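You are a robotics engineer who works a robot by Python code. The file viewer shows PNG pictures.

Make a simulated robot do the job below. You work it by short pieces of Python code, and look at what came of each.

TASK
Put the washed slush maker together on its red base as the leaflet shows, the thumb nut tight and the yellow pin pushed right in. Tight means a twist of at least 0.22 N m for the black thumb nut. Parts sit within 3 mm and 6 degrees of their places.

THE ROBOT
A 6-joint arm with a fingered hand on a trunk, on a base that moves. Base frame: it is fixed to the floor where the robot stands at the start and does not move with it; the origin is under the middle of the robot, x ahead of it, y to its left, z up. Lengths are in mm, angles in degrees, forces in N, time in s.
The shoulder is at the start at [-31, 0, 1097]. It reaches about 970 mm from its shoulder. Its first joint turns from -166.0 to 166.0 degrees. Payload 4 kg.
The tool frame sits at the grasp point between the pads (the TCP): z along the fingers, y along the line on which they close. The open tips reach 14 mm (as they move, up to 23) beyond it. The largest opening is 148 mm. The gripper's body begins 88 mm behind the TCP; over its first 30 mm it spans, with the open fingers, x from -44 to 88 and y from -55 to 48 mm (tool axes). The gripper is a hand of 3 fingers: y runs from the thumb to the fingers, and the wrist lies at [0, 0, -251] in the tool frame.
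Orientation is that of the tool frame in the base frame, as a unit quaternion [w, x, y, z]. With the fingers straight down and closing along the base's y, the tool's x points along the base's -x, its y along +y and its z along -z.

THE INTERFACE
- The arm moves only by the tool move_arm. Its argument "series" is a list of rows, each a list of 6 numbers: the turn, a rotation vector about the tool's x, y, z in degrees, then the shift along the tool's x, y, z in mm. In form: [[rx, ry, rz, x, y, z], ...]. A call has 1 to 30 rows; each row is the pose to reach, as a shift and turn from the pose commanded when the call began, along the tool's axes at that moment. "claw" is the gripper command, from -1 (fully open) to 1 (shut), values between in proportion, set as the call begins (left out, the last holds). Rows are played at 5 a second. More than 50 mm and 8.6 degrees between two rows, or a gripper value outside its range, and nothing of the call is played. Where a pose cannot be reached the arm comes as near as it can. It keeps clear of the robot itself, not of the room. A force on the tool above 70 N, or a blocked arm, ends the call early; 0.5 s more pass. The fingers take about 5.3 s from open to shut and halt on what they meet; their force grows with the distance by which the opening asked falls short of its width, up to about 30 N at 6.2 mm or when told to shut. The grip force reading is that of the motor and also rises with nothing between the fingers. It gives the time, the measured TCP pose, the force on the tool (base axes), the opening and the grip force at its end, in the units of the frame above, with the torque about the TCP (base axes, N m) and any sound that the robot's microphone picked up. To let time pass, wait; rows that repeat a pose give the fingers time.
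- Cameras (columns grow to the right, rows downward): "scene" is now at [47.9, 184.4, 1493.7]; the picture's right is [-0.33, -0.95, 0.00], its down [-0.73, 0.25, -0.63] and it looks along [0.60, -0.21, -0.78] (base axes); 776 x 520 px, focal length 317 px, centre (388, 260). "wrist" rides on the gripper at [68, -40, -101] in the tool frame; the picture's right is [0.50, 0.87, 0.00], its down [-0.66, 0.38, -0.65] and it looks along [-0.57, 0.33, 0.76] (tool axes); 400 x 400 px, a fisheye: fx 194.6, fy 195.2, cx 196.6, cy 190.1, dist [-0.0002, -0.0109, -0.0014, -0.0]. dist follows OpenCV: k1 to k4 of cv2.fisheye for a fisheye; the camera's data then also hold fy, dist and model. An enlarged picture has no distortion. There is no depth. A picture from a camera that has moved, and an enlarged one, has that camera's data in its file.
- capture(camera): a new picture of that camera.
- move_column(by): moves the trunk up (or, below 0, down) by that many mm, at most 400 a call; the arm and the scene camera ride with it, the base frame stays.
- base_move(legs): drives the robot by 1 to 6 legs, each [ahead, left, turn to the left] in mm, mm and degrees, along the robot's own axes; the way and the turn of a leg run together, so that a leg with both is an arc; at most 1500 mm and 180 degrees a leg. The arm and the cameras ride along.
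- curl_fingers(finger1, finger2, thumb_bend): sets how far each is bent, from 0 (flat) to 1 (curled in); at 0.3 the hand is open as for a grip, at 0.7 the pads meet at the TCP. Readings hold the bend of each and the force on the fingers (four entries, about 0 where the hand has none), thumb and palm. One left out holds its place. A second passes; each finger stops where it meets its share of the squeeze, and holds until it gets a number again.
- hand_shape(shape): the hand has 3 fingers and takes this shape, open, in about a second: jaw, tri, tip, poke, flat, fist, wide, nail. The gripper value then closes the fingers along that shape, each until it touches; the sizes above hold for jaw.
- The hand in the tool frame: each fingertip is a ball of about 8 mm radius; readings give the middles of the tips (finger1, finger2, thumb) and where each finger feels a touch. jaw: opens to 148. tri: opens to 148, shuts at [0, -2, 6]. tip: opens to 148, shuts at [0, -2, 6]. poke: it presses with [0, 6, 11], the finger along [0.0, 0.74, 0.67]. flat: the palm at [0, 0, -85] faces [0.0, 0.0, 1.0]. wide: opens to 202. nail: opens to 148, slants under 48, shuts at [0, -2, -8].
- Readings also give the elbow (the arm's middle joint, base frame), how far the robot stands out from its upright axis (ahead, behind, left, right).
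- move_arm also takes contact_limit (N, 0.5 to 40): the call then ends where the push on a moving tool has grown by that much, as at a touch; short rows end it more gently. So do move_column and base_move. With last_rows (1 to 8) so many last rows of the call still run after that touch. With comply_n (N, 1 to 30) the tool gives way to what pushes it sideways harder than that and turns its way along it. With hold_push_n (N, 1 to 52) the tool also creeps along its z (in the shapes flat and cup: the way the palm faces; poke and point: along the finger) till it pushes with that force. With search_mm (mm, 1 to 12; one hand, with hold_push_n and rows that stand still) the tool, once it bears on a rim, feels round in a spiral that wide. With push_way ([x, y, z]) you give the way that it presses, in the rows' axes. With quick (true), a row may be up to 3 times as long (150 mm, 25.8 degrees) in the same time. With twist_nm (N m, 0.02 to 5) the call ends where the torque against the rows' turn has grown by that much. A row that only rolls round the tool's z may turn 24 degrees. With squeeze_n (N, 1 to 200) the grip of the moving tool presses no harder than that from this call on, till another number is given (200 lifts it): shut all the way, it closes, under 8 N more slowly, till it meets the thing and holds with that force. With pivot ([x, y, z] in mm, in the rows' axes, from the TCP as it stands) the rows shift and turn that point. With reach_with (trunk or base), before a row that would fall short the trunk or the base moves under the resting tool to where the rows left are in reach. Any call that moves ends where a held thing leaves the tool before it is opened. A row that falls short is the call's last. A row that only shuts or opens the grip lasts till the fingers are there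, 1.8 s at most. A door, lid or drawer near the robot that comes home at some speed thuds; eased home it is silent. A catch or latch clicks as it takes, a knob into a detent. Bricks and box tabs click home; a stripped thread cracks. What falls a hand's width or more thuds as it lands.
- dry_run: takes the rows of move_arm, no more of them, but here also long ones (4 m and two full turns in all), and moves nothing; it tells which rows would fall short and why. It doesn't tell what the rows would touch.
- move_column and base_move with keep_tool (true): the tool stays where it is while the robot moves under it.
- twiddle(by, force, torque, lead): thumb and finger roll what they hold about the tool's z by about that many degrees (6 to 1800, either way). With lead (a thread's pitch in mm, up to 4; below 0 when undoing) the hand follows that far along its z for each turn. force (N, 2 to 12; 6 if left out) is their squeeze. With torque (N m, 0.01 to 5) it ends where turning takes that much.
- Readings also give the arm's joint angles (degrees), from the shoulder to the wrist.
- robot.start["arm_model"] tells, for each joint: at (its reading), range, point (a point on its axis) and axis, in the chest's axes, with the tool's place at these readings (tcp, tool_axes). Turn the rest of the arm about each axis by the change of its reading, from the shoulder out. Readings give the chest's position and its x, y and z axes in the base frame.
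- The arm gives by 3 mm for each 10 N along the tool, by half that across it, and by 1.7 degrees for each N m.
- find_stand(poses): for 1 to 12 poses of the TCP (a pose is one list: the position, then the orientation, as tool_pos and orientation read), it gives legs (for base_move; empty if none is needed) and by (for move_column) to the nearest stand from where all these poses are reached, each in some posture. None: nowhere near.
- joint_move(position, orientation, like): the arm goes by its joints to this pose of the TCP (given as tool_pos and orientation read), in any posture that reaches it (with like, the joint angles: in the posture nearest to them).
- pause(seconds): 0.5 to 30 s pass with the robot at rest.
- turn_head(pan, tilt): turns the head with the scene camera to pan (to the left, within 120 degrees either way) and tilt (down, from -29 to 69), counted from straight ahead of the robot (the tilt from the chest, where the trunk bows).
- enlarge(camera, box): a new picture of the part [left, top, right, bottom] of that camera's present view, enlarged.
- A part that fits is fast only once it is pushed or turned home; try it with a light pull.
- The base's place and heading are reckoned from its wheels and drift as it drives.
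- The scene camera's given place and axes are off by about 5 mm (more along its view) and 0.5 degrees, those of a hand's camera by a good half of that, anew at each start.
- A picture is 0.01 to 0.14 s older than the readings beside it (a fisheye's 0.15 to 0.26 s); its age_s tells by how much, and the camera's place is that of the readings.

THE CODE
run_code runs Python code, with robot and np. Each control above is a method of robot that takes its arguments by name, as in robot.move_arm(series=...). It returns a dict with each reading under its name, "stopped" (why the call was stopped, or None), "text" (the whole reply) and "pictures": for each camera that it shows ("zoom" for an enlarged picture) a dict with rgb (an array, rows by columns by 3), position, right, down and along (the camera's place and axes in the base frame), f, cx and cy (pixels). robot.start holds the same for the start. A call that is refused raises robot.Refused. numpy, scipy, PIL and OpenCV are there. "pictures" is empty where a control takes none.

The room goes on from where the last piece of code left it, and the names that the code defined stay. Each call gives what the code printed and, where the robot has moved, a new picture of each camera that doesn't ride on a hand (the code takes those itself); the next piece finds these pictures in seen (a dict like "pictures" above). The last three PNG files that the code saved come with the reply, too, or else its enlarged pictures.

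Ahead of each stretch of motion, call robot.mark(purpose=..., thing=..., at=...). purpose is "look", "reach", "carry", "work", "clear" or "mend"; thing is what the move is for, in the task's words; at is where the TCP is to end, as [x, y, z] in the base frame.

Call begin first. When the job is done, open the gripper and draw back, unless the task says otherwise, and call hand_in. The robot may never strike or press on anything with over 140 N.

Request:
begin()

```text
The code runs in /workdir/runs/start0.
time: 0.0
tool_pos: [377.2, 264.9, 1094.2]
orientation: [0.0, 0.0, 1.0, 0.0]
force: [-0.8, 0.2, -0.1]
torque: [0.03, -0.01, 0.0]
opening: 148.0
grip_force: 0.0
shape: jaw
bend: [0.3, 0.3, 0.3]
finger forces: [0.1, 0.1, 0.0, 0.1, 0.0, 0.0]
fingertips: [[71.6, 40.7, 5.8], [-71.5, 40.9, 6.2], [0.1, -81.6, 5.9]]
joint angles: [-36.0, 10.6, 0.0, 94.3, -5.7, 67.9, -52.2]
elbow: [111.4, 62.1, 1438.8]
trunk travel left (down, up): [-249.0, 68.0]
robot x, y, heading: [0.2, -1.2, 0.0]
stands out: [459.0, 293.0, 353.0, 260.0]
chest position: [-60.8, -0.4, 1101.6]
chest axes: [[0.9879, 0.0, -0.1549], [0.0, 1.0, 0.0], [0.1549, 0.0, 0.9879]]
head pan, tilt: [-19.0, 51.0]
at 0 s; pictures: scene
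```

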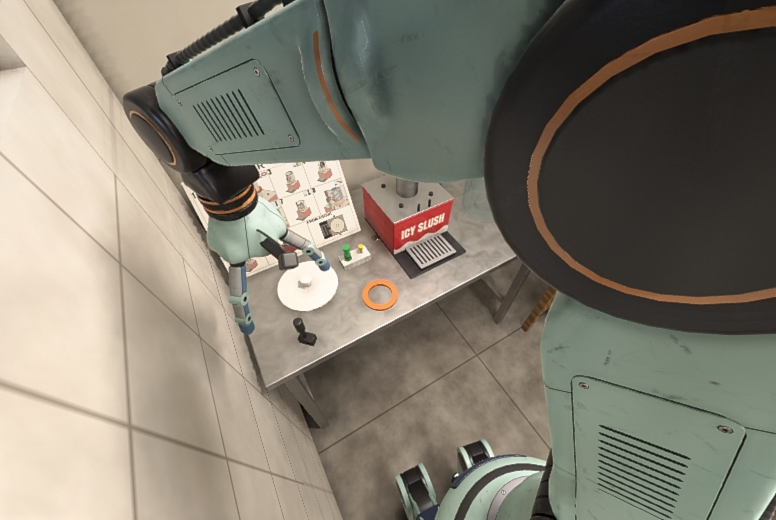

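```python
from PIL import Image
import json
print(robot.start.keys())
print(robot.start['arm_model'])
def save(p,name,scale=1):
    im=Image.fromarray(p['rgb'])
    if scale!=1: im=im.resize((int(im.width*scale),int(im.height*scale)),Image.LANCZOS)
    im.save(name)
r=robot.enlarge(camera='scene',box=[180,130,380,290]); save(r['pictures']['zoom'],'a.png'); print({k:v for k,v in r['pictures']['zoom'].items() if k!='rgb'}, r['pictures']['zoom']['rgb'].shape)
r=robot.enlarge(camera='scene',box=[260,160,500,360]); save(r['pictures']['zoom'],'b.png')
r=robot.capture(camera='wrist'); save(r['pictures']['wrist'],'c.png',2); print({k:v for k,v in r['pictures']['wrist'].items() if k!='rgb'})
```

```text
dict_keys(['stopped', 'text', 'time', 'tool_pos', 'orientation', 'force', 'torque', 'opening', 'grip_force', 'shape', 'bend', 'finger forces', 'fingertips', 'joint angles', 'elbow', 'trunk travel left (down, up)', 'robot x, y, heading', 'stands out', 'chest position', 'chest axes', 'head pan, tilt', 'pictures', 'arm_model'])
{'at': [-36.04, 10.64, 0.0, 94.27, -5.66, 67.95, -52.16], 'range': [[-164.0, 164.0], [-84.0, 118.0], [0.0, 0.0], [2.0, 147.0], [-164.0, 164.0], [-115.0, 115.0], [-172.0, 172.0]], 'point': [[30.0, 0.0, -167.5], [30.0, 0.0, 0.0], [46.8, 12.2, 110.4], [116.1, 62.6, 360.9], [210.4, 131.3, 369.2], [394.1, 264.9, 308.8], [404.9, 264.9, 239.6]], 'axis': [[0.0, 0.0, -1.0], [-0.5883, 0.8086, 0.0], [0.0, 0.0, 0.0], [-0.5883, 0.8086, 0.0], [0.7814, 0.5685, -0.2573], [-0.6059, 0.7898, -0.0952], [0.1553, 0.0, -0.9879]], 'slides': [False, False, False, False, False, False, False], 'tcp': [433.0, 264.9, 61.1], 'tool_axes': [[-0.9879, 0.0001, -0.1553], [0.0001, 1.0, 0.0], [0.1553, 0.0, -0.9879]]}
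{'position': array([  47.9,  184.4, 1493.7]), 'right': array([-0.3262, -0.9453,  0.    ]), 'down': array([-0.7341,  0.2533, -0.63  ]), 'along': array([ 0.5955, -0.2055, -0.7766]), 'f': 1028.9, 'cx': 739.0, 'cy': 422.5, 'age_s': 0.033} (520, 776, 3)
{'position': array([ 308.8,  224. , 1197. ]), 'right': array([-4.993e-01,  8.664e-01, -3.000e-04]), 'down': array([0.6555, 0.378 , 0.6539]), 'along': array([ 0.5667,  0.3263, -0.7565]), 'f': 194.6, 'cx': 196.6, 'cy': 190.1, 'fy': 195.2, 'dist': array([-0.0002, -0.0109, -0.0014, -0.    ]), 'model': 'fisheye', 'age_s': 0.25}
at 0 s; pictures: a.png, b.png, c.png
```

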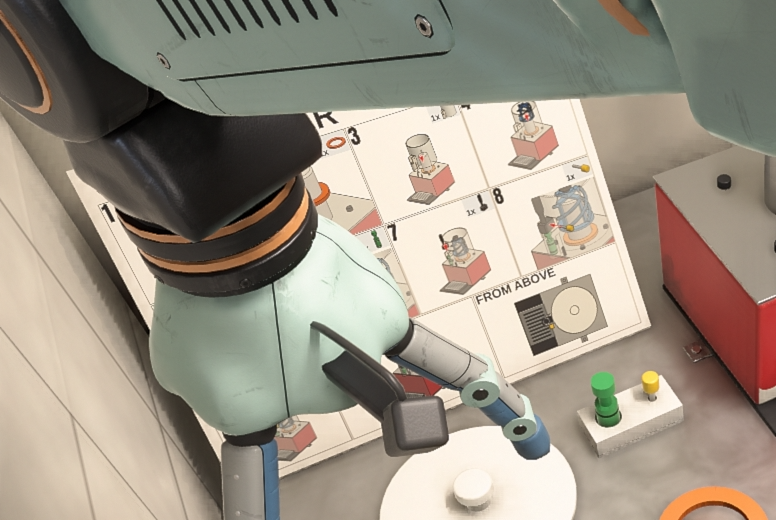

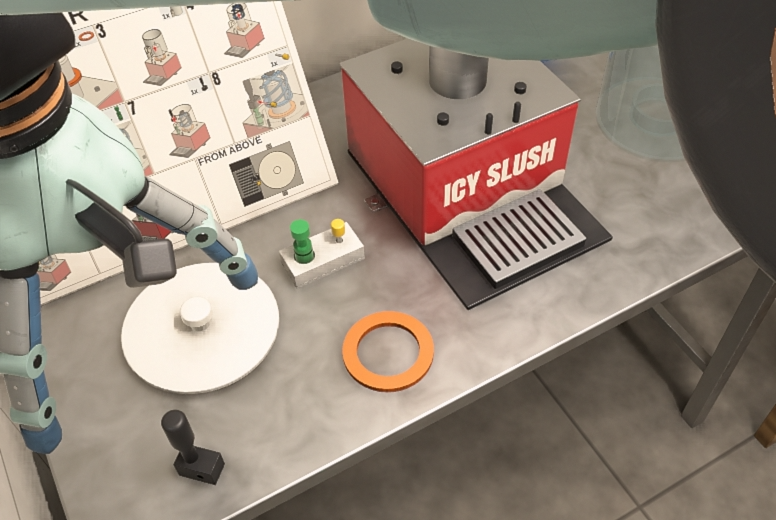

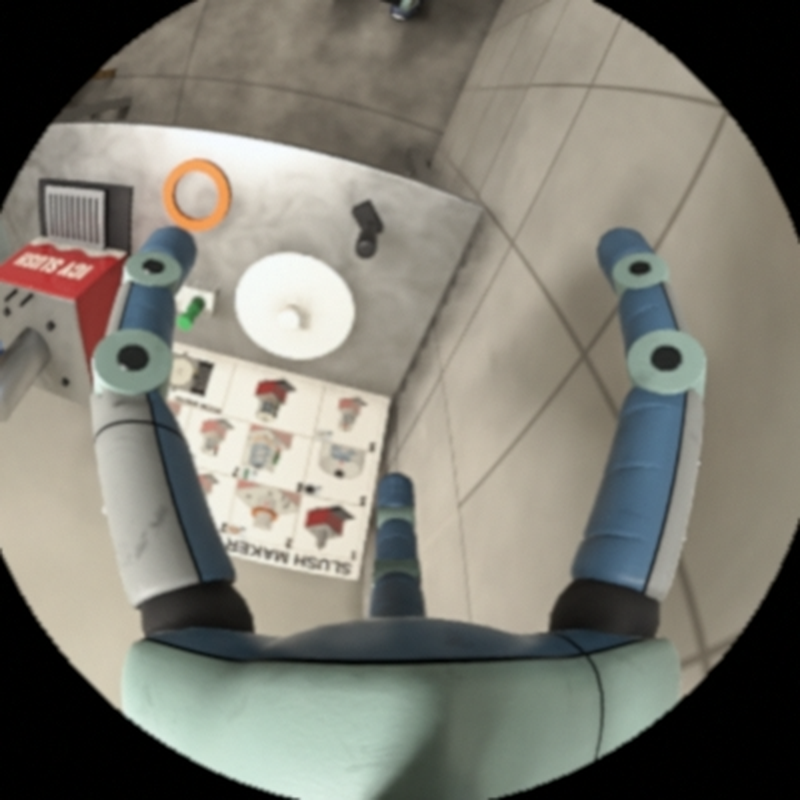

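```python
def zoom(cam,box,name=None,scale=1):
    r=robot.enlarge(camera=cam,box=box); p=r['pictures']['zoom']
    if name: save(p,name,scale)
    return p
p=zoom('wrist',[80,165,205,295]); print(p['rgb'].shape); Image.fromarray(p['rgb']).rotate(180).resize((1000,1000),Image.LANCZOS).save('a.png')
p=zoom('scene',[265,155,355,215],'b.png',1.5)
p=zoom('scene',[275,190,365,250],'c.png',1.5)
```

```text
(400, 400, 3)
at 0 s; pictures: a.png, b.png, c.png
```

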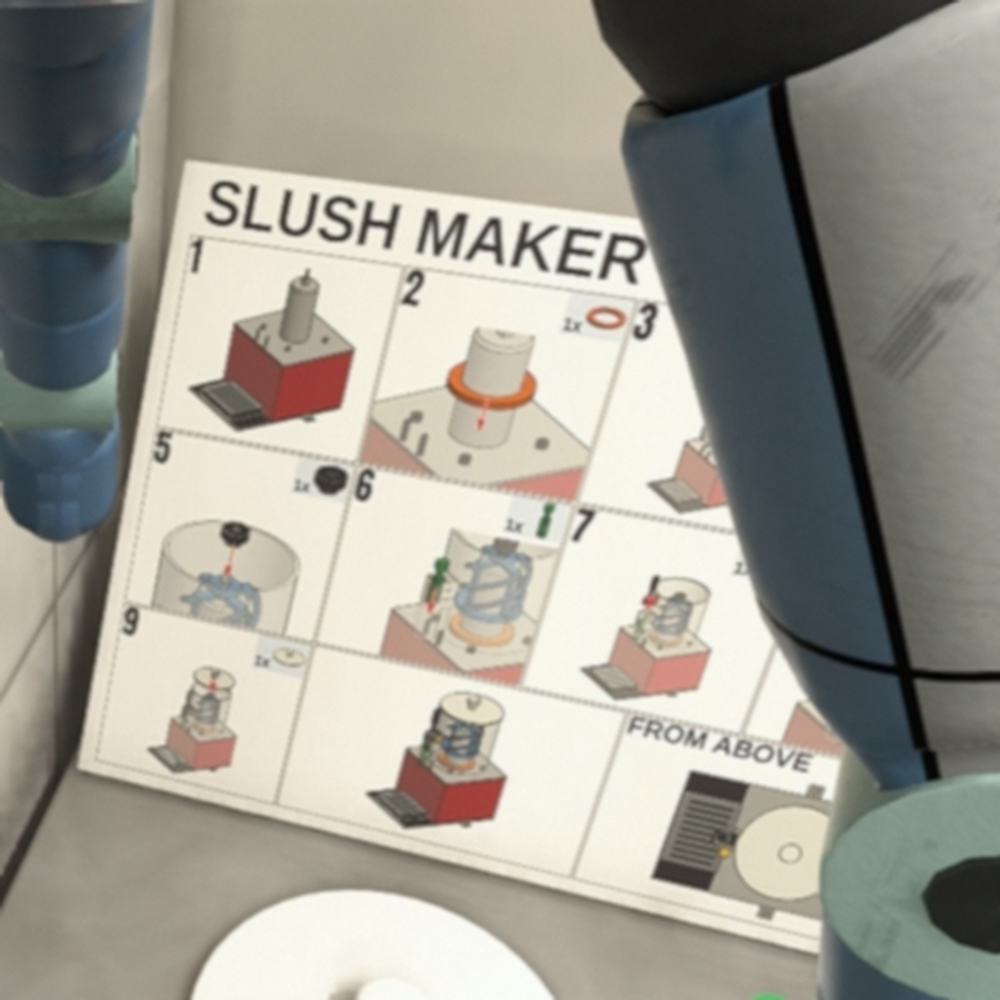

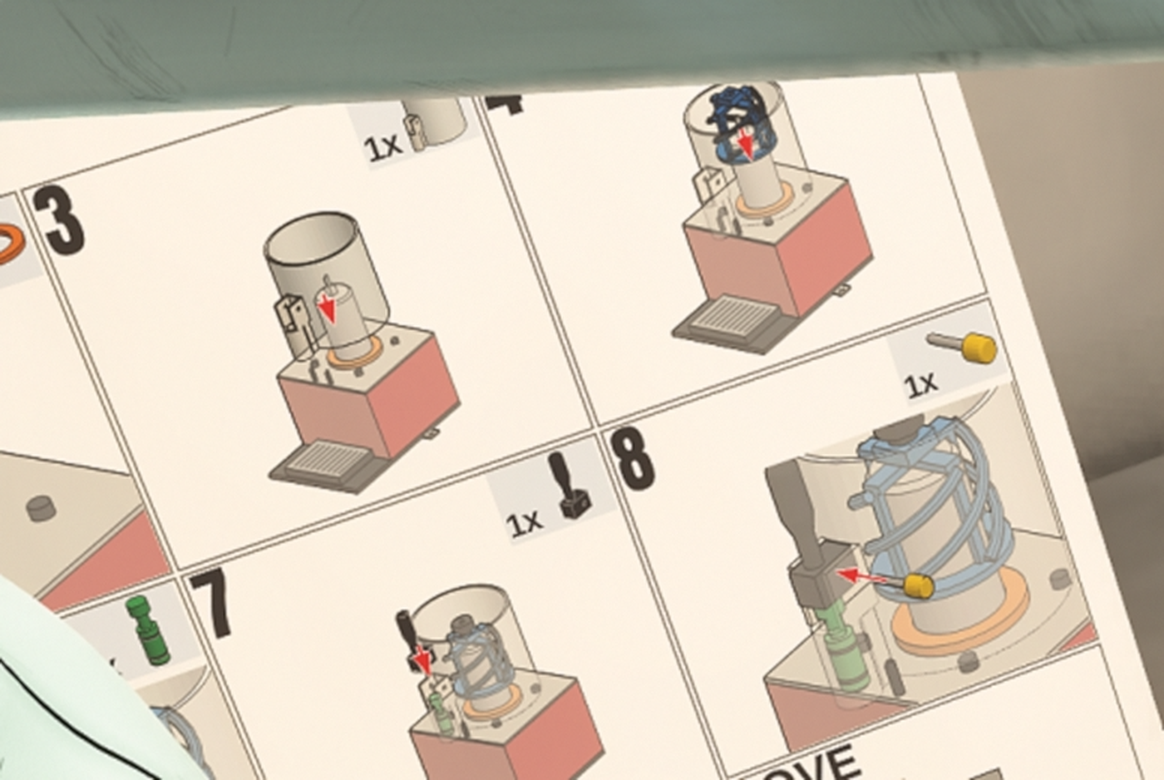

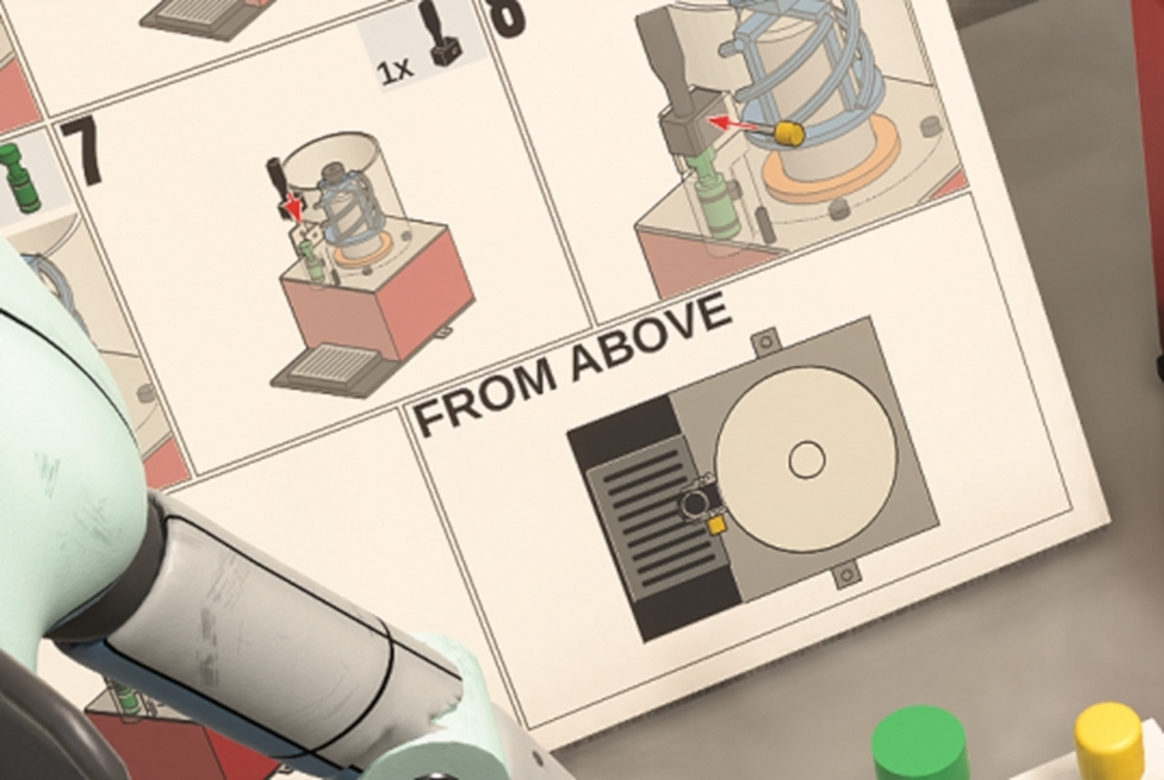

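```python
import cv2
from scipy.spatial.transform import Rotation as Rot
from scipy.optimize import least_squares
np.set_printoptions(precision=2,suppress=True,linewidth=150)
def ray(p,u,v):
    if p.get('model')=='fisheye':
        K=np.array([[p['f'],0,p['cx']],[0,p['fy'],p['cy']],[0,0,1.]])
        x,y=cv2.fisheye.undistortPoints(np.array([[[u,v]]],float),K,np.array(p['dist']))[0,0]
    else:
        x=(u-p['cx'])/p['f']; y=(v-p['cy'])/p.get('fy',p['f'])
    d=np.array(p['along'])+x*np.array(p['right'])+y*np.array(p['down'])
    return np.array(p['position'],float), d/np.linalg.norm(d)
def onz(p,u,v,z):
    o,d=ray(p,u,v); return o+d*(z-o[2])/d[2]
def proj(p,X):
    X=np.atleast_2d(np.array(X,float))-np.array(p['position'])
    c=np.stack([X@np.array(p['right']),X@np.array(p['down']),X@np.array(p['along'])],1)
    if p.get('model')=='fisheye':
        r=np.hypot(c[:,0],c[:,1]); th=np.arctan2(r,c[:,2]); k=p['dist']
        td=th*(1+k[0]*th**2+k[1]*th**4+k[2]*th**6+k[3]*th**8)
        return np.stack([p['cx']+p['f']*td*c[:,0]/r,p['cy']+p['fy']*td*c[:,1]/r],1)
    return np.stack([p['cx']+p['f']*c[:,0]/c[:,2],p['cy']+p.get('fy',p['f'])*c[:,1]/c[:,2]],1)
def tri(*rs):
    A=np.zeros((3,3));b=np.zeros(3)
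    for o,d in rs:
        M=np.eye(3)-np.outer(d,d);A+=M;b+=M@o
    X=np.linalg.solve(A,b)
    return X,[round(float(np.linalg.norm(np.cross(X-o,d))),2) for o,d in rs]
Z={}
Z['ring_s']=zoom('scene',[345,270,415,320],'a.png')
Z['base_s']=zoom('scene',[350,165,470,285],'b.png',1.5)
Z['ring_w']=zoom('wrist',[70,70,130,130],'c.png',2)
for k in Z: print({a:v for a,v in Z[k].items() if a!='rgb'})
```

```text
{'position': array([  47.9,  184.4, 1493.7]), 'right': array([-0.33, -0.95,  0.  ]), 'down': array([-0.73,  0.25, -0.63]), 'along': array([ 0.6 , -0.21, -0.78]), 'f': 3292.4, 'cx': 471.2, 'cy': -104.0, 'age_s': 0.033}
{'position': array([  47.9,  184.4, 1493.7]), 'right': array([-0.33, -0.95,  0.  ]), 'down': array([-0.73,  0.25, -0.63]), 'along': array([ 0.6 , -0.21, -0.78]), 'f': 1371.8, 'cx': 292.7, 'cy': 411.7, 'age_s': 0.033}
{'position': array([ 308.8,  224. , 1197. ]), 'right': array([-0.5 ,  0.87, -0.  ]), 'down': array([0.66, 0.38, 0.65]), 'along': array([ 0.57,  0.33, -0.76]), 'f': 724.4, 'cx': 666.8, 'cy': 635.2, 'age_s': 0.25}
at 0 s; pictures: a.png, b.png, c.png
```

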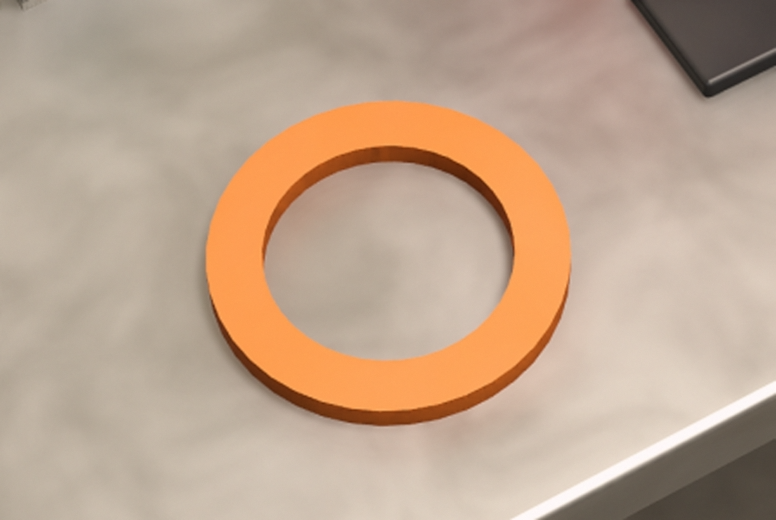

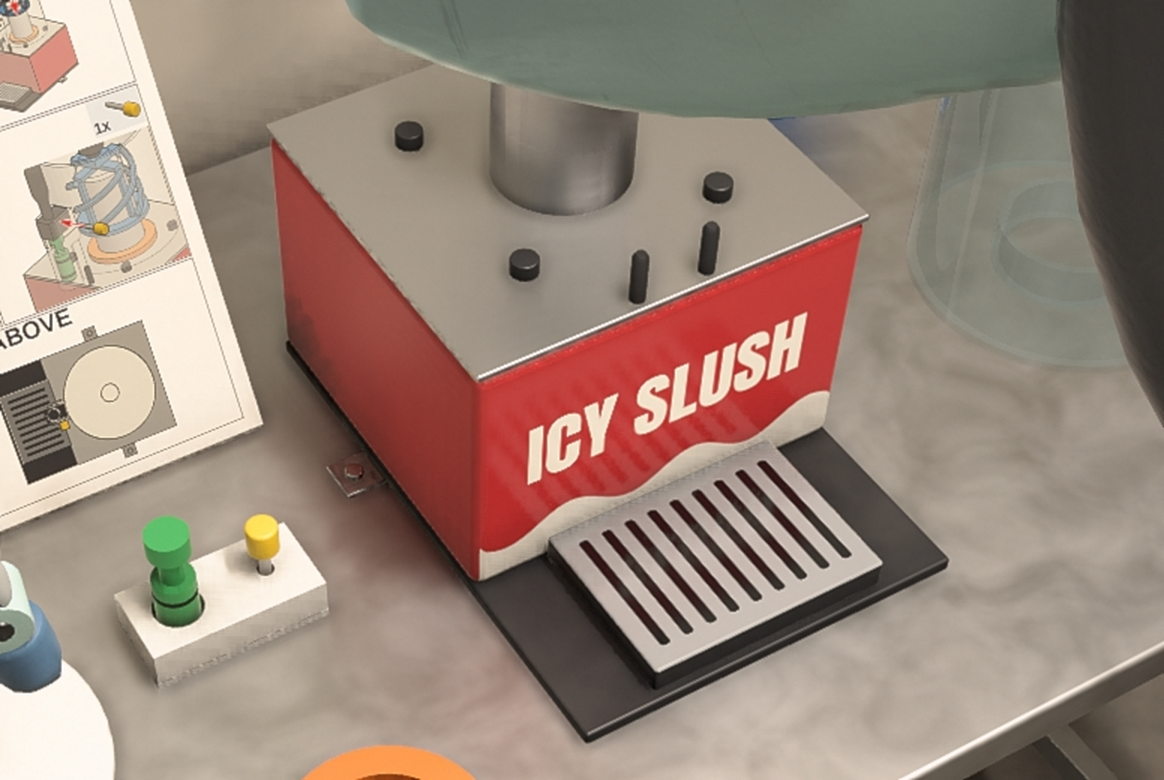

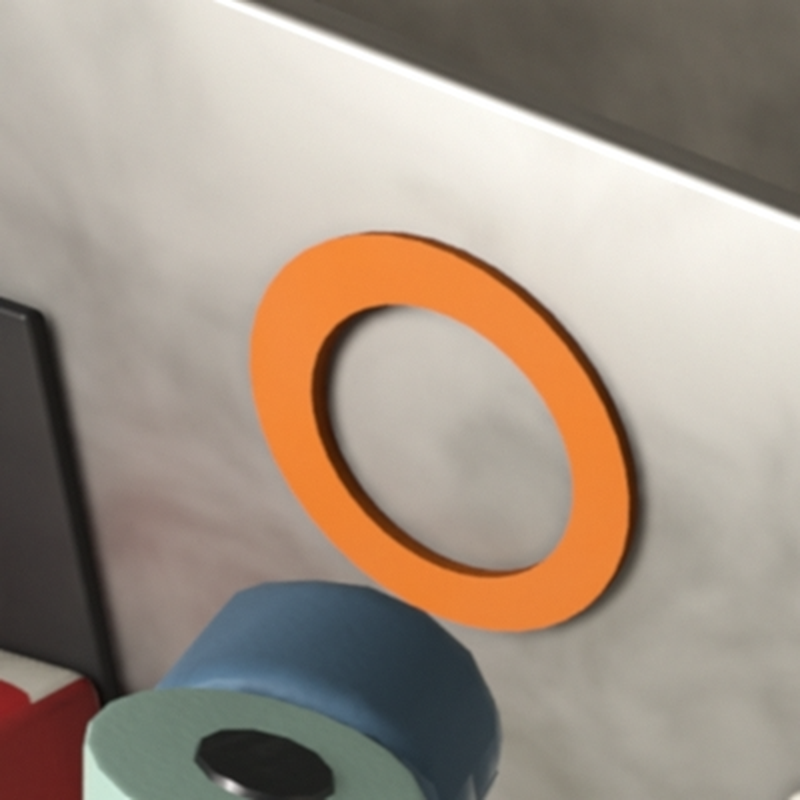

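```python
def ring_contours(p,thr=205):
    a=p['rgb'].astype(int)
    m=((a[...,0]>thr)&(a[...,0]-a[...,2]>100)).astype(np.uint8)
    cs,h=cv2.findContours(m,cv2.RETR_CCOMP,cv2.CHAIN_APPROX_NONE)
    cs=sorted(cs,key=lambda c:-len(c))[:2]
    return [c[:,0,:].astype(float) for c in cs]
def circ(P):
    A=np.c_[2*P[:,:2],np.ones(len(P))];b=(P[:,:2]**2).sum(1)
    s=np.linalg.lstsq(A,b,rcond=None)[0]; r=np.sqrt(s[2]+s[0]**2+s[1]**2)
    return np.array([s[0],s[1],r,np.std(np.hypot(P[:,0]-s[0],P[:,1]-s[1]))])
for z in [730,740,750,760,770,780]:
    for k in ['ring_s','ring_w']:
        print(z,k,[circ(np.array([onz(Z[k],u,v,z) for u,v in c[::4]])) for c in ring_contours(Z[k])])
Z['base_w']=zoom('wrist',[0,85,90,215],'a.png',2.5)
Z['small_w']=zoom('wrist',[160,90,210,140],'b.png',2)
Z['handle_s']=zoom('scene',[280,308,330,352],'c.png',1.5)
```

```text
730 ring_s [array([522.57,  44.73,  50.09,   0.14]), array([522.56,  44.7 ,  34.9 ,   0.15])]
730 ring_w [array([516.23,  49.68,  49.5 ,   0.17]), array([516.42,  49.76,  35.04,   0.16])]
740 ring_s [array([516.35,  46.56,  49.43,   0.14]), array([516.35,  46.53,  34.44,   0.15])]
740 ring_w [array([511.79,  53.42,  48.44,   0.17]), array([511.98,  53.49,  34.29,   0.16])]
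750 ring_s [array([510.13,  48.38,  48.77,   0.13]), array([510.13,  48.36,  33.99,   0.14])]
750 ring_w [array([507.35,  57.15,  47.38,   0.17]), array([507.53,  57.22,  33.54,   0.16])]
760 ring_s [array([503.92,  50.21,  48.12,   0.13]), array([503.92,  50.19,  33.53,   0.14])]
760 ring_w [array([502.91,  60.88,  46.32,   0.16]), array([503.08,  60.95,  32.79,   0.15])]
770 ring_s [array([497.7 ,  52.04,  47.46,   0.13]), array([497.7 ,  52.02,  33.07,   0.14])]
770 ring_w [array([498.46,  64.61,  45.26,   0.16]), array([498.64,  64.68,  32.04,   0.15])]
780 ring_s [array([491.49,  53.87,  46.81,   0.13]), array([491.49,  53.85,  32.61,   0.14])]
780 ring_w [array([494.02,  68.35,  44.2 ,   0.16]), array([494.19,  68.41,  31.29,   0.15])]
at 0 s; pictures: a.png, b.png, c.png
```

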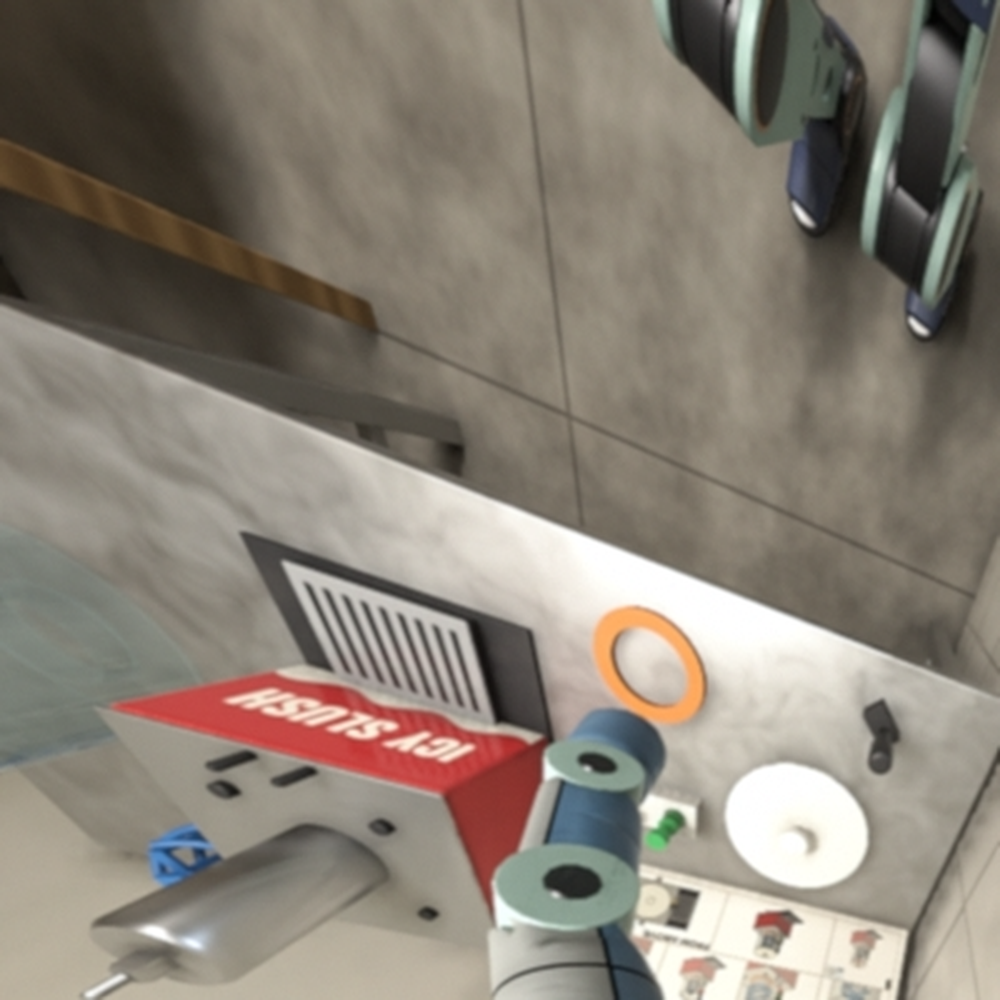

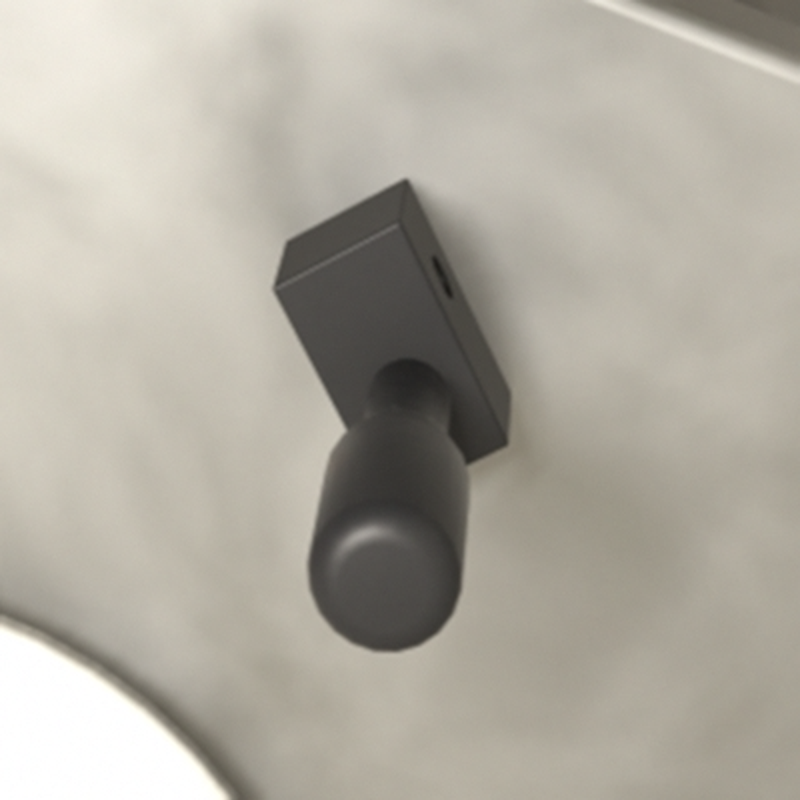

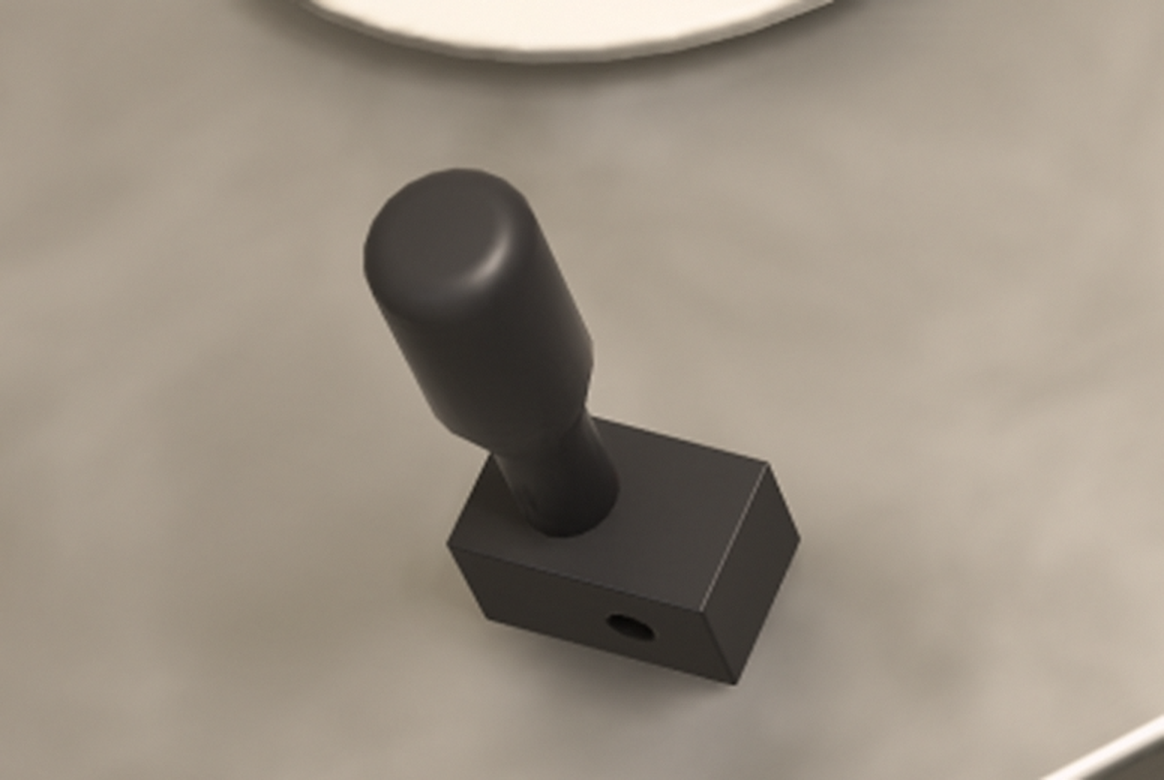

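```python
S0=robot.capture(camera='scene')['pictures']['scene']
W0=robot.capture(camera='wrist')['pictures']['wrist']
for n,(u,v) in dict(tabcorner=(266,389),tabedge=(515,256),lid=(308,286),handle=(307,338),holder=(355,262),bowl=(478,205)).items(): print(n,onz(S0,u,v,720))
bs=Z['base_s'];bw=Z['base_w']
pairs={'topFL':((478,378),(444,795)),'topFR':((868,216),(97,707)),'plateFL':((587,735),(531,630)),'plateFR':((947,561),(241,533)),'studBL':((409,130),(427,914)),'studFL':((524,259),(380,828)),'studFR':((718,181),(219,791))}
for k,(a,b) in pairs.items(): print(k,tri(ray(bs,a[0]/1.5,a[1]/1.5),ray(bw,b[0]/2.5,b[1]/2.5)))
for z in [850,860]:
    print(z,[onz(bs,u/1.5,v/1.5,z) for u,v in [(478,378),(868,216),(267,125),(490,170),(633,170),(638,298),(707,270)]])
print(robot.start['text'])
```

```text
tabcorner [363.95 380.56 720.  ]
tabedge [ 524.94 -407.36  720.  ]
lid [624.8  234.99 720.  ]
handle [461.48 266.4  720.  ]
holder [667.26  79.96 720.  ]
bowl [ 778.86 -416.58  720.  ]
topFL (array([658.03, -45.36, 853.28]), [3.16, 3.16])
topFR (array([ 689.48, -249.72,  864.3 ]), [3.01, 3.01])
plateFL (array([545.09, -58.07, 723.21]), [5.13, 5.13])
plateFR (array([ 585.1 , -264.63,  725.13]), [3.78, 3.78])
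studBL (array([822.46, -69.37, 862.31]), [3.2, 3.2])
studFL (array([709.28, -86.04, 868.27]), [3.15, 3.15])
studFR (array([ 726.48, -189.23,  872.42]), [3.17, 3.17])
850 [array([665.54, -47.07, 850.  ]), array([ 708.44, -260.7 ,  850.  ]), array([869.24,  -8.05, 850.  ]), array([ 799.81, -101.43,  850.  ]), array([ 776.99, -167.55,  850.  ]), array([ 690.84, -134.46,  850.  ]), array([ 698.15, -172.3 ,  850.  ])]
860 [array([655.94, -43.47, 860.  ]), array([ 698.18, -253.79,  860.  ]), array([856.48,  -5.06, 860.  ]), array([788.13, -96.99, 860.  ]), array([ 765.67, -162.08,  860.  ]), array([ 680.85, -129.51,  860.  ]), array([ 688.05, -166.76,  860.  ])]
time: 0.0
tool_pos: [377.2, 264.9, 1094.2]
orientation: [0.0, 0.0, 1.0, 0.0]
force: [-0.8, 0.2, -0.1]
torque: [0.03, -0.01, 0.0]
opening: 148.0
grip_force: 0.0
shape: jaw
bend: [0.3, 0.3, 0.3]
finger forces: [0.1, 0.1, 0.0, 0.1, 0.0, 0.0]
fingertips: [[71.6, 40.7, 5.8], [-71.5, 40.9, 6.2], [0.1, -81.6, 5.9]]
joint angles: [-36.0, 10.6, 0.0, 94.3, -5.7, 67.9, -52.2]
elbow: [111.4, 62.1, 1438.8]
trunk travel left (down, up): [-249.0, 68.0]
robot x, y, heading: [0.2, -1.2, 0.0]
stands out: [459.0, 293.0, 353.0, 260.0]
chest position: [-60.8, -0.4, 1101.6]
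chest axes: [[0.9879, 0.0, -0.1549], [0.0, 1.0, 0.0], [0.1549, 0.0, 0.9879]]
head pan, tilt: [-19.0, 51.0]
at 0 s; pictures: none, as the robot has not moved
```

```python
Z['cyl_w']=zoom('wrist',[0,155,35,215],'a.png',2.5)
Z['bowl_w']=zoom('wrist',[0,90,30,150],'b.png',2.5)
Z['bowl_s']=zoom('scene',[430,165,510,235],'c.png',1.5)
for k in ['cyl_w','bowl_w']: print({a:v for a,v in Z[k].items() if a!='rgb'})
```

```text
{'position': array([ 308.8,  224. , 1197. ]), 'right': array([-0.5 ,  0.87, -0.  ]), 'down': array([0.66, 0.38, 0.65]), 'along': array([ 0.57,  0.33, -0.76]), 'f': 692.4, 'cx': 1165.5, 'cy': 230.9, 'age_s': 0.25}
{'position': array([ 308.8,  224. , 1197. ]), 'right': array([-0.5 ,  0.87, -0.  ]), 'down': array([0.66, 0.38, 0.65]), 'along': array([ 0.57,  0.33, -0.76]), 'f': 215.2, 'cx': 461.4, 'cy': 461.4, 'age_s': 0.25}
at 0 s; pictures: a.png, b.png, c.png
```

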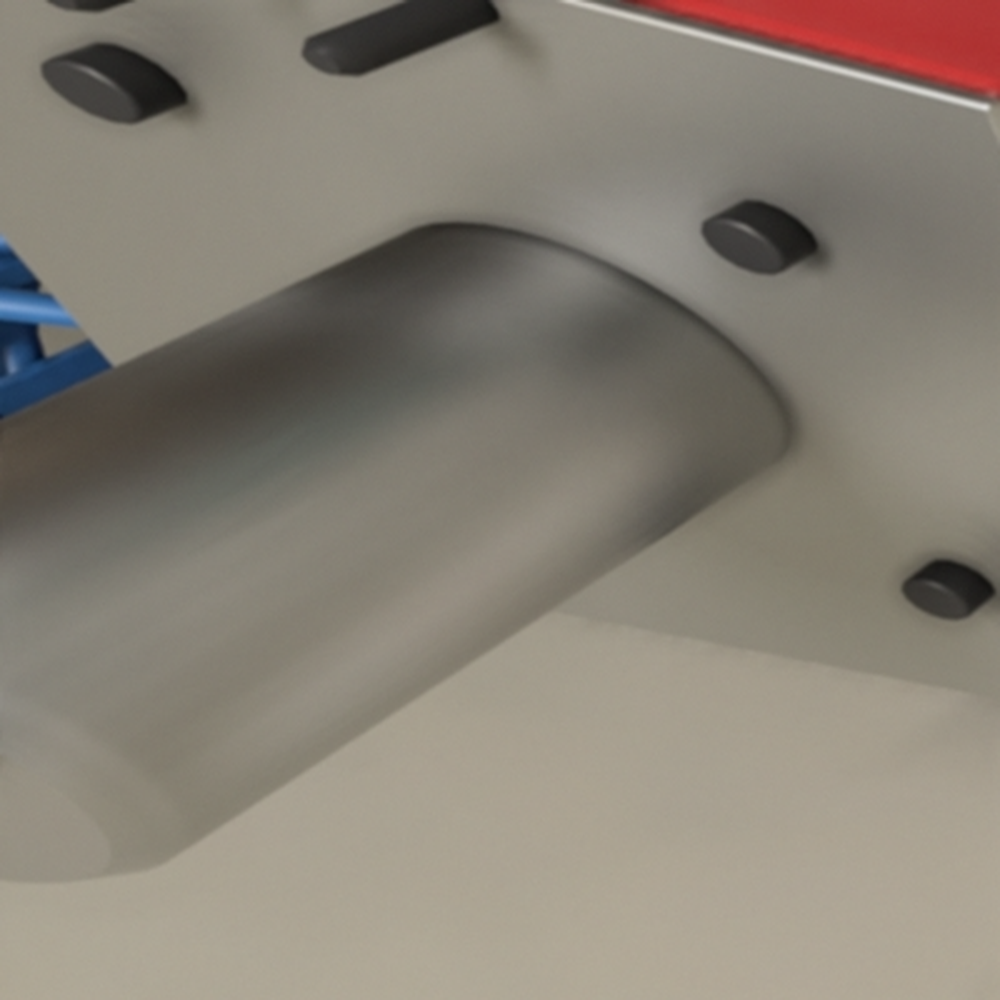

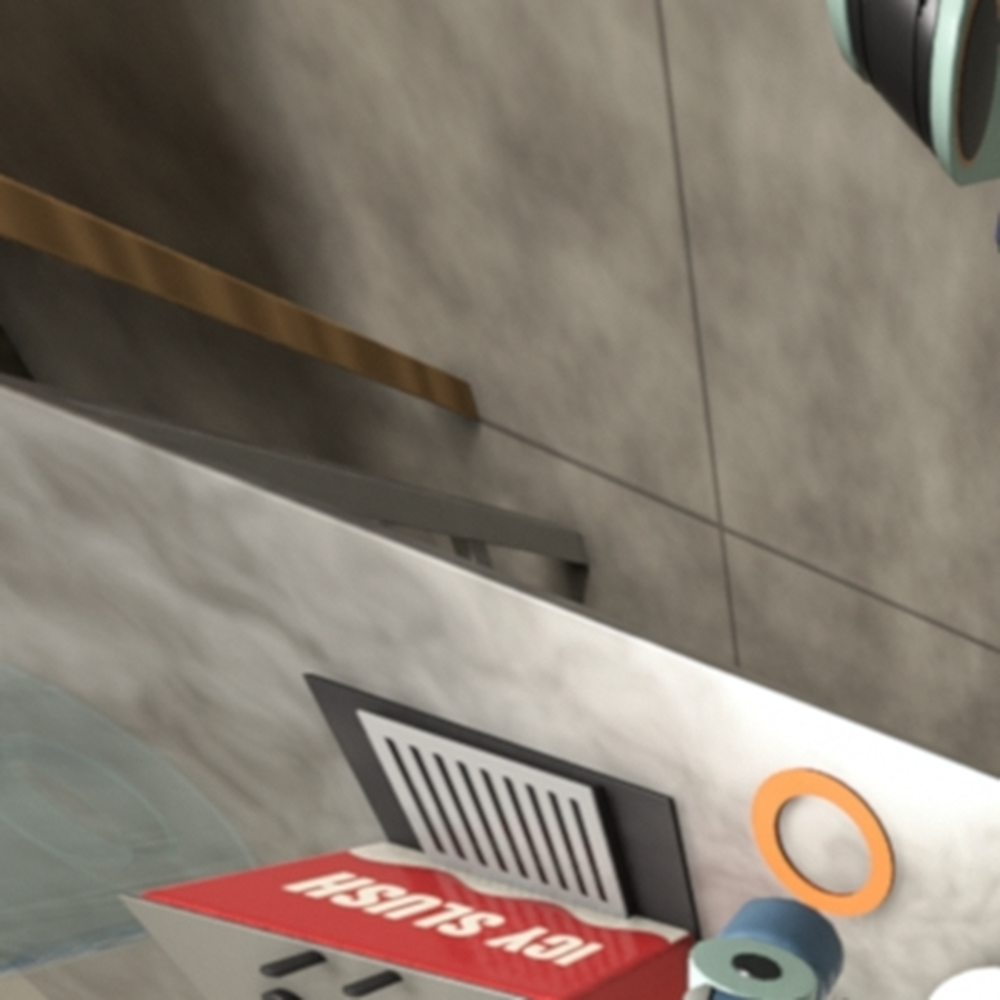

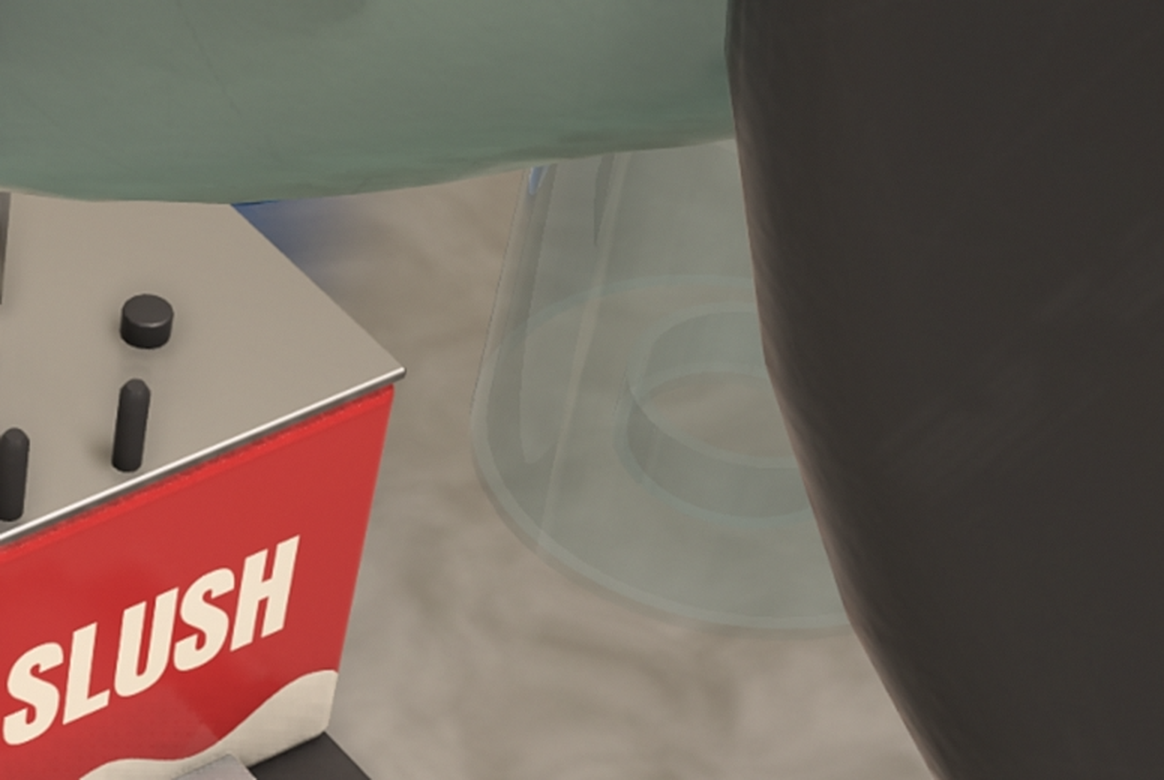

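```python
Z['self_s']=zoom('scene',[340,380,600,520],'a.png',1.3)
Z['self_w']=zoom('wrist',[150,0,250,60],'b.png',2)
# cylinder heights from wrist view
ax=np.array([772,-128.])
def hz(p,u,v,ax):
    o,d=ray(p,u,v); t=((ax-o[:2])@d[:2])/(d[:2]@d[:2]); X=o+t*d; return X
for n,(u,v) in dict(top=(165,955),hex=(135,970),tip=(85,996)).items(): print(n,hz(bw,u/2.5,v/2.5,ax))
o,d=ray(bw,180/2.5,850/2.5); print('auger',[o+d*(z-o[2])/d[2] for z in (820,840,860)])
P=np.array([onz(Z['bowl_s'],u/1.5,v/1.5,720) for u,v in [(470,440),(500,520),(600,590),(700,625),(800,632)]]); print(circ(P))
for n,(u,v) in dict(legL=(322,428),legR=(497,323),wood=(525,331),wall=(342,518)).items(): print(n,onz(S0,u,v,0))
```

```text
top [ 771.12 -129.15  986.76]
hex [ 770.66 -129.75 1001.58]
tip [ 770.24 -130.29 1024.4 ]
auger [array([ 900.21, -316.6 ,  820.  ]), array([ 868.84, -287.92,  840.  ]), array([ 837.46, -259.24,  860.  ])]
[ 769.31 -430.86   83.12    0.74]
legL [416.26 353.78   0.  ]
legR [ 606.18 -611.41    0.  ]
wood [ 519.37 -723.24    0.  ]
wall [ 99.62 344.5    0.  ]
at 0 s; pictures: a.png, b.png
```

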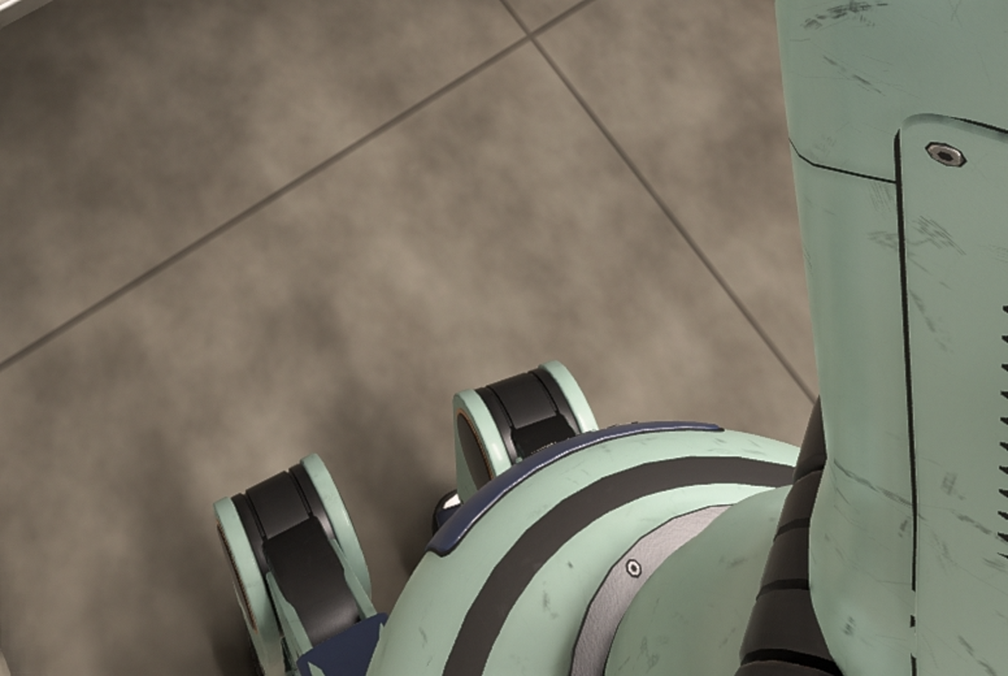

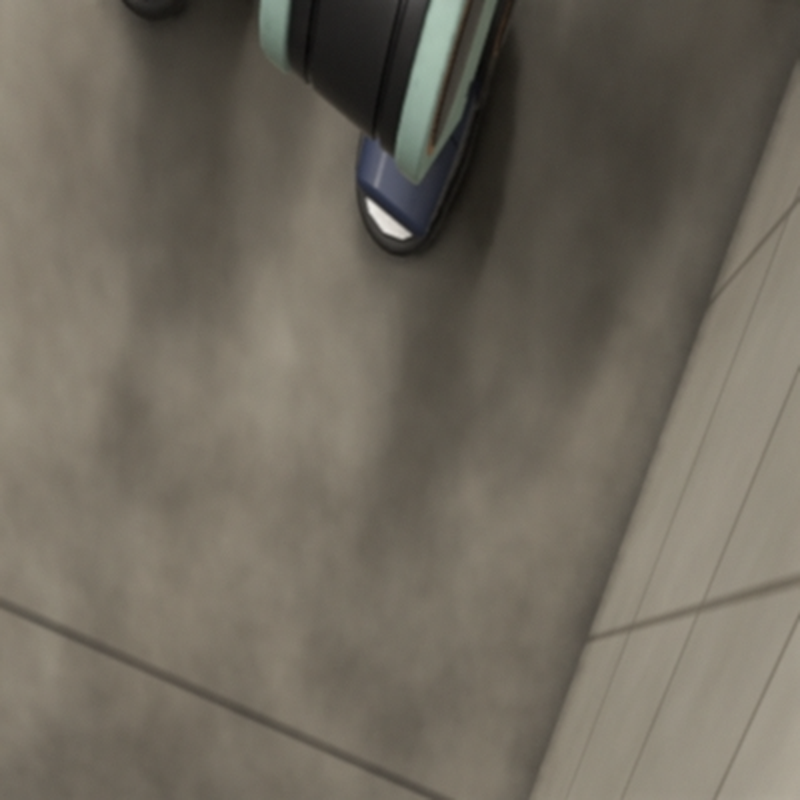

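```python
AM=robot.start['arm_model']
JI=[0,1,3,4,5,6]
def fk(q):
    R=np.eye(3);t=np.zeros(3);pts=[]
    for i in range(7):
        if i==2: continue
        a=np.array(AM['axis'][i]);a/=np.linalg.norm(a);p=np.array(AM['point'][i])
        pts.append(R@p+t)
        Ri=Rot.from_rotvec(a*np.radians(q[i]-AM['at'][i])).as_matrix()
        t=R@(p-Ri@p)+t; R=R@Ri
    return R@np.array(AM['tcp'])+t, R@np.array(AM['tool_axes']).T, pts
def ik(P,Rt,cp,cR,q0=None):
    Pl=cR.T@(np.array(P)-cp);Rl=cR.T@Rt
    q0=np.array(AM['at'] if q0 is None else q0,float)
    lo=np.array([AM['range'][i][0] for i in JI]);hi=np.array([AM['range'][i][1] for i in JI])
    def f(x):
        q=np.zeros(7);q[JI]=x;p,R,_=fk(q)
        return np.r_[p-Pl,300*Rot.from_matrix(R.T@Rl).as_rotvec()]
    s=least_squares(f,np.clip(q0[JI],lo+.1,hi-.1),bounds=(lo,hi))
    q=np.zeros(7);q[JI]=s.x
    return q,float(np.linalg.norm(s.fun))
RD=np.diag([-1.,1,-1])
def Rz(a): return Rot.from_euler('z',a,degrees=True).as_matrix()
def down(yaw): return Rz(yaw)@RD
def quat(R):
    x,y,z,w=Rot.from_matrix(R).as_quat(); return [float(w),float(x),float(y),float(z)]
def qR(q): return Rot.from_quat([q[1],q[2],q[3],q[0]]).as_matrix()
cp0=np.array(robot.start['chest position']);cR0=np.array(robot.start['chest axes']).T
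print(onz(S0,412,466,400),onz(S0,412,466,450),onz(S0,480,462,900),onz(S0,480,462,800))
poses=dict(ring=([520,47,730],down(0)),handle=([461,266,780],down(30)),lid=([625,235,750],down(0)),holder=([667,80,770],down(0)),bowl=([770,-430,890],down(0)),bowlup=([772,-128,1220],down(0)),auger=([900,-316,830],down(0)),augerup=([860,-280,1100],down(0)),nut=([772,-128,1020],down(0)))
for st in [(230,-130,0),(260,-150,5),(280,-170,11.5)]:
    cp=Rz(st[2])@cp0+[st[0],st[1],0];cR=Rz(st[2])@cR0
    print(st)
    for k,(P,R) in poses.items():
        q,e=ik(P,R,cp,cR); print('  ',k,q,round(e,1))
r=robot.find_stand(poses=[list(P)+quat(R) for P,R in poses.values()]); print(r['text'])
```

```text
[133.74  80.84 400.  ] [129.81  85.58 450.  ] [ 64.19  23.92 900.  ] [ 66.93  -3.12 800.  ]
(230, -130, 0)
   ring [-27.88  39.58   0.   128.   -42.58   6.15 -19.99] 0.0
   handle [-55.81  41.18   0.   109.16 -17.23  25.64 -48.9 ] 0.0
   lid [-39.97  50.74   0.    88.4  -10.14  34.43 -41.99] 0.0
   holder [-23.92  42.45   0.   100.61  -7.44  29.   -59.83] 0.0
   bowl [  28.26   46.8     0.     65.65    4.87   59.78 -120.43] 0.0
   bowlup [ -0.27  23.88   0.    50.26  -0.05  96.96 -89.74] 0.0
   auger [  14.95   76.87    0.     12.09    2.31   82.3  -105.08] 1.1
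   augerup [  13.7    53.76    0.     14.68    2.15  102.9  -103.06] 0.0
   nut [ -0.25  25.75   0.    80.51  -0.04  64.83 -89.74] 0.0
(260, -150, 5)
   ring [-28.41  39.22   0.   130.43 -59.47   4.91   2.49] 0.0
   handle [-55.34  41.42   0.   108.36 -16.83  26.1  -44.79] 0.0
   lid [-38.79  49.94   0.    90.13 -10.16  33.39 -38.05] 0.0
   holder [-22.74  40.93   0.   104.38  -7.66  26.67 -55.66] 0.0
   bowl [  32.77   41.29    0.     77.52    5.96   53.83 -120.99] 0.0
   bowlup [  2.67  17.46   0.    60.79   0.41  92.85 -87.62] 0.0
   auger [  18.79   60.35    0.     47.02    3.17   64.23 -104.97] 0.0
   augerup [  17.63   37.71    0.     46.39    2.69   87.41 -102.56] 0.0
   nut [  2.51  21.32   0.    88.11   0.44  61.67 -87.69] 0.0
(280, -170, 11.5)
   ring [-27.02  39.06   0.   130.83 -61.82   4.58   9.98] 0.0
   handle [-52.35  41.98   0.   105.92 -15.41  27.49 -42.76] 0.0
   lid [-35.56  49.89   0.    89.47  -9.34  33.73 -35.48] 0.0
   holder [-19.83  40.26   0.   105.72  -6.93  25.81 -52.65] 0.0
   bowl [  38.22   37.79    0.     85.54    7.2    49.87 -121.04] 0.0
   bowlup [  7.05  13.88   0.    66.43   1.09  90.85 -85.45] 0.0
   auger [  23.77   55.18    0.     58.54    4.21   58.19 -104.24] 0.0
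   augerup [  22.77   32.12    0.     57.02    3.46   82.66 -101.47] 0.0
   nut [  6.6   18.67   0.    92.62   1.18  59.87 -85.62] 0.0
legs: [[375.0, -150.0, 0.0]]
by: 0.0
at 0 s; pictures: scene
```

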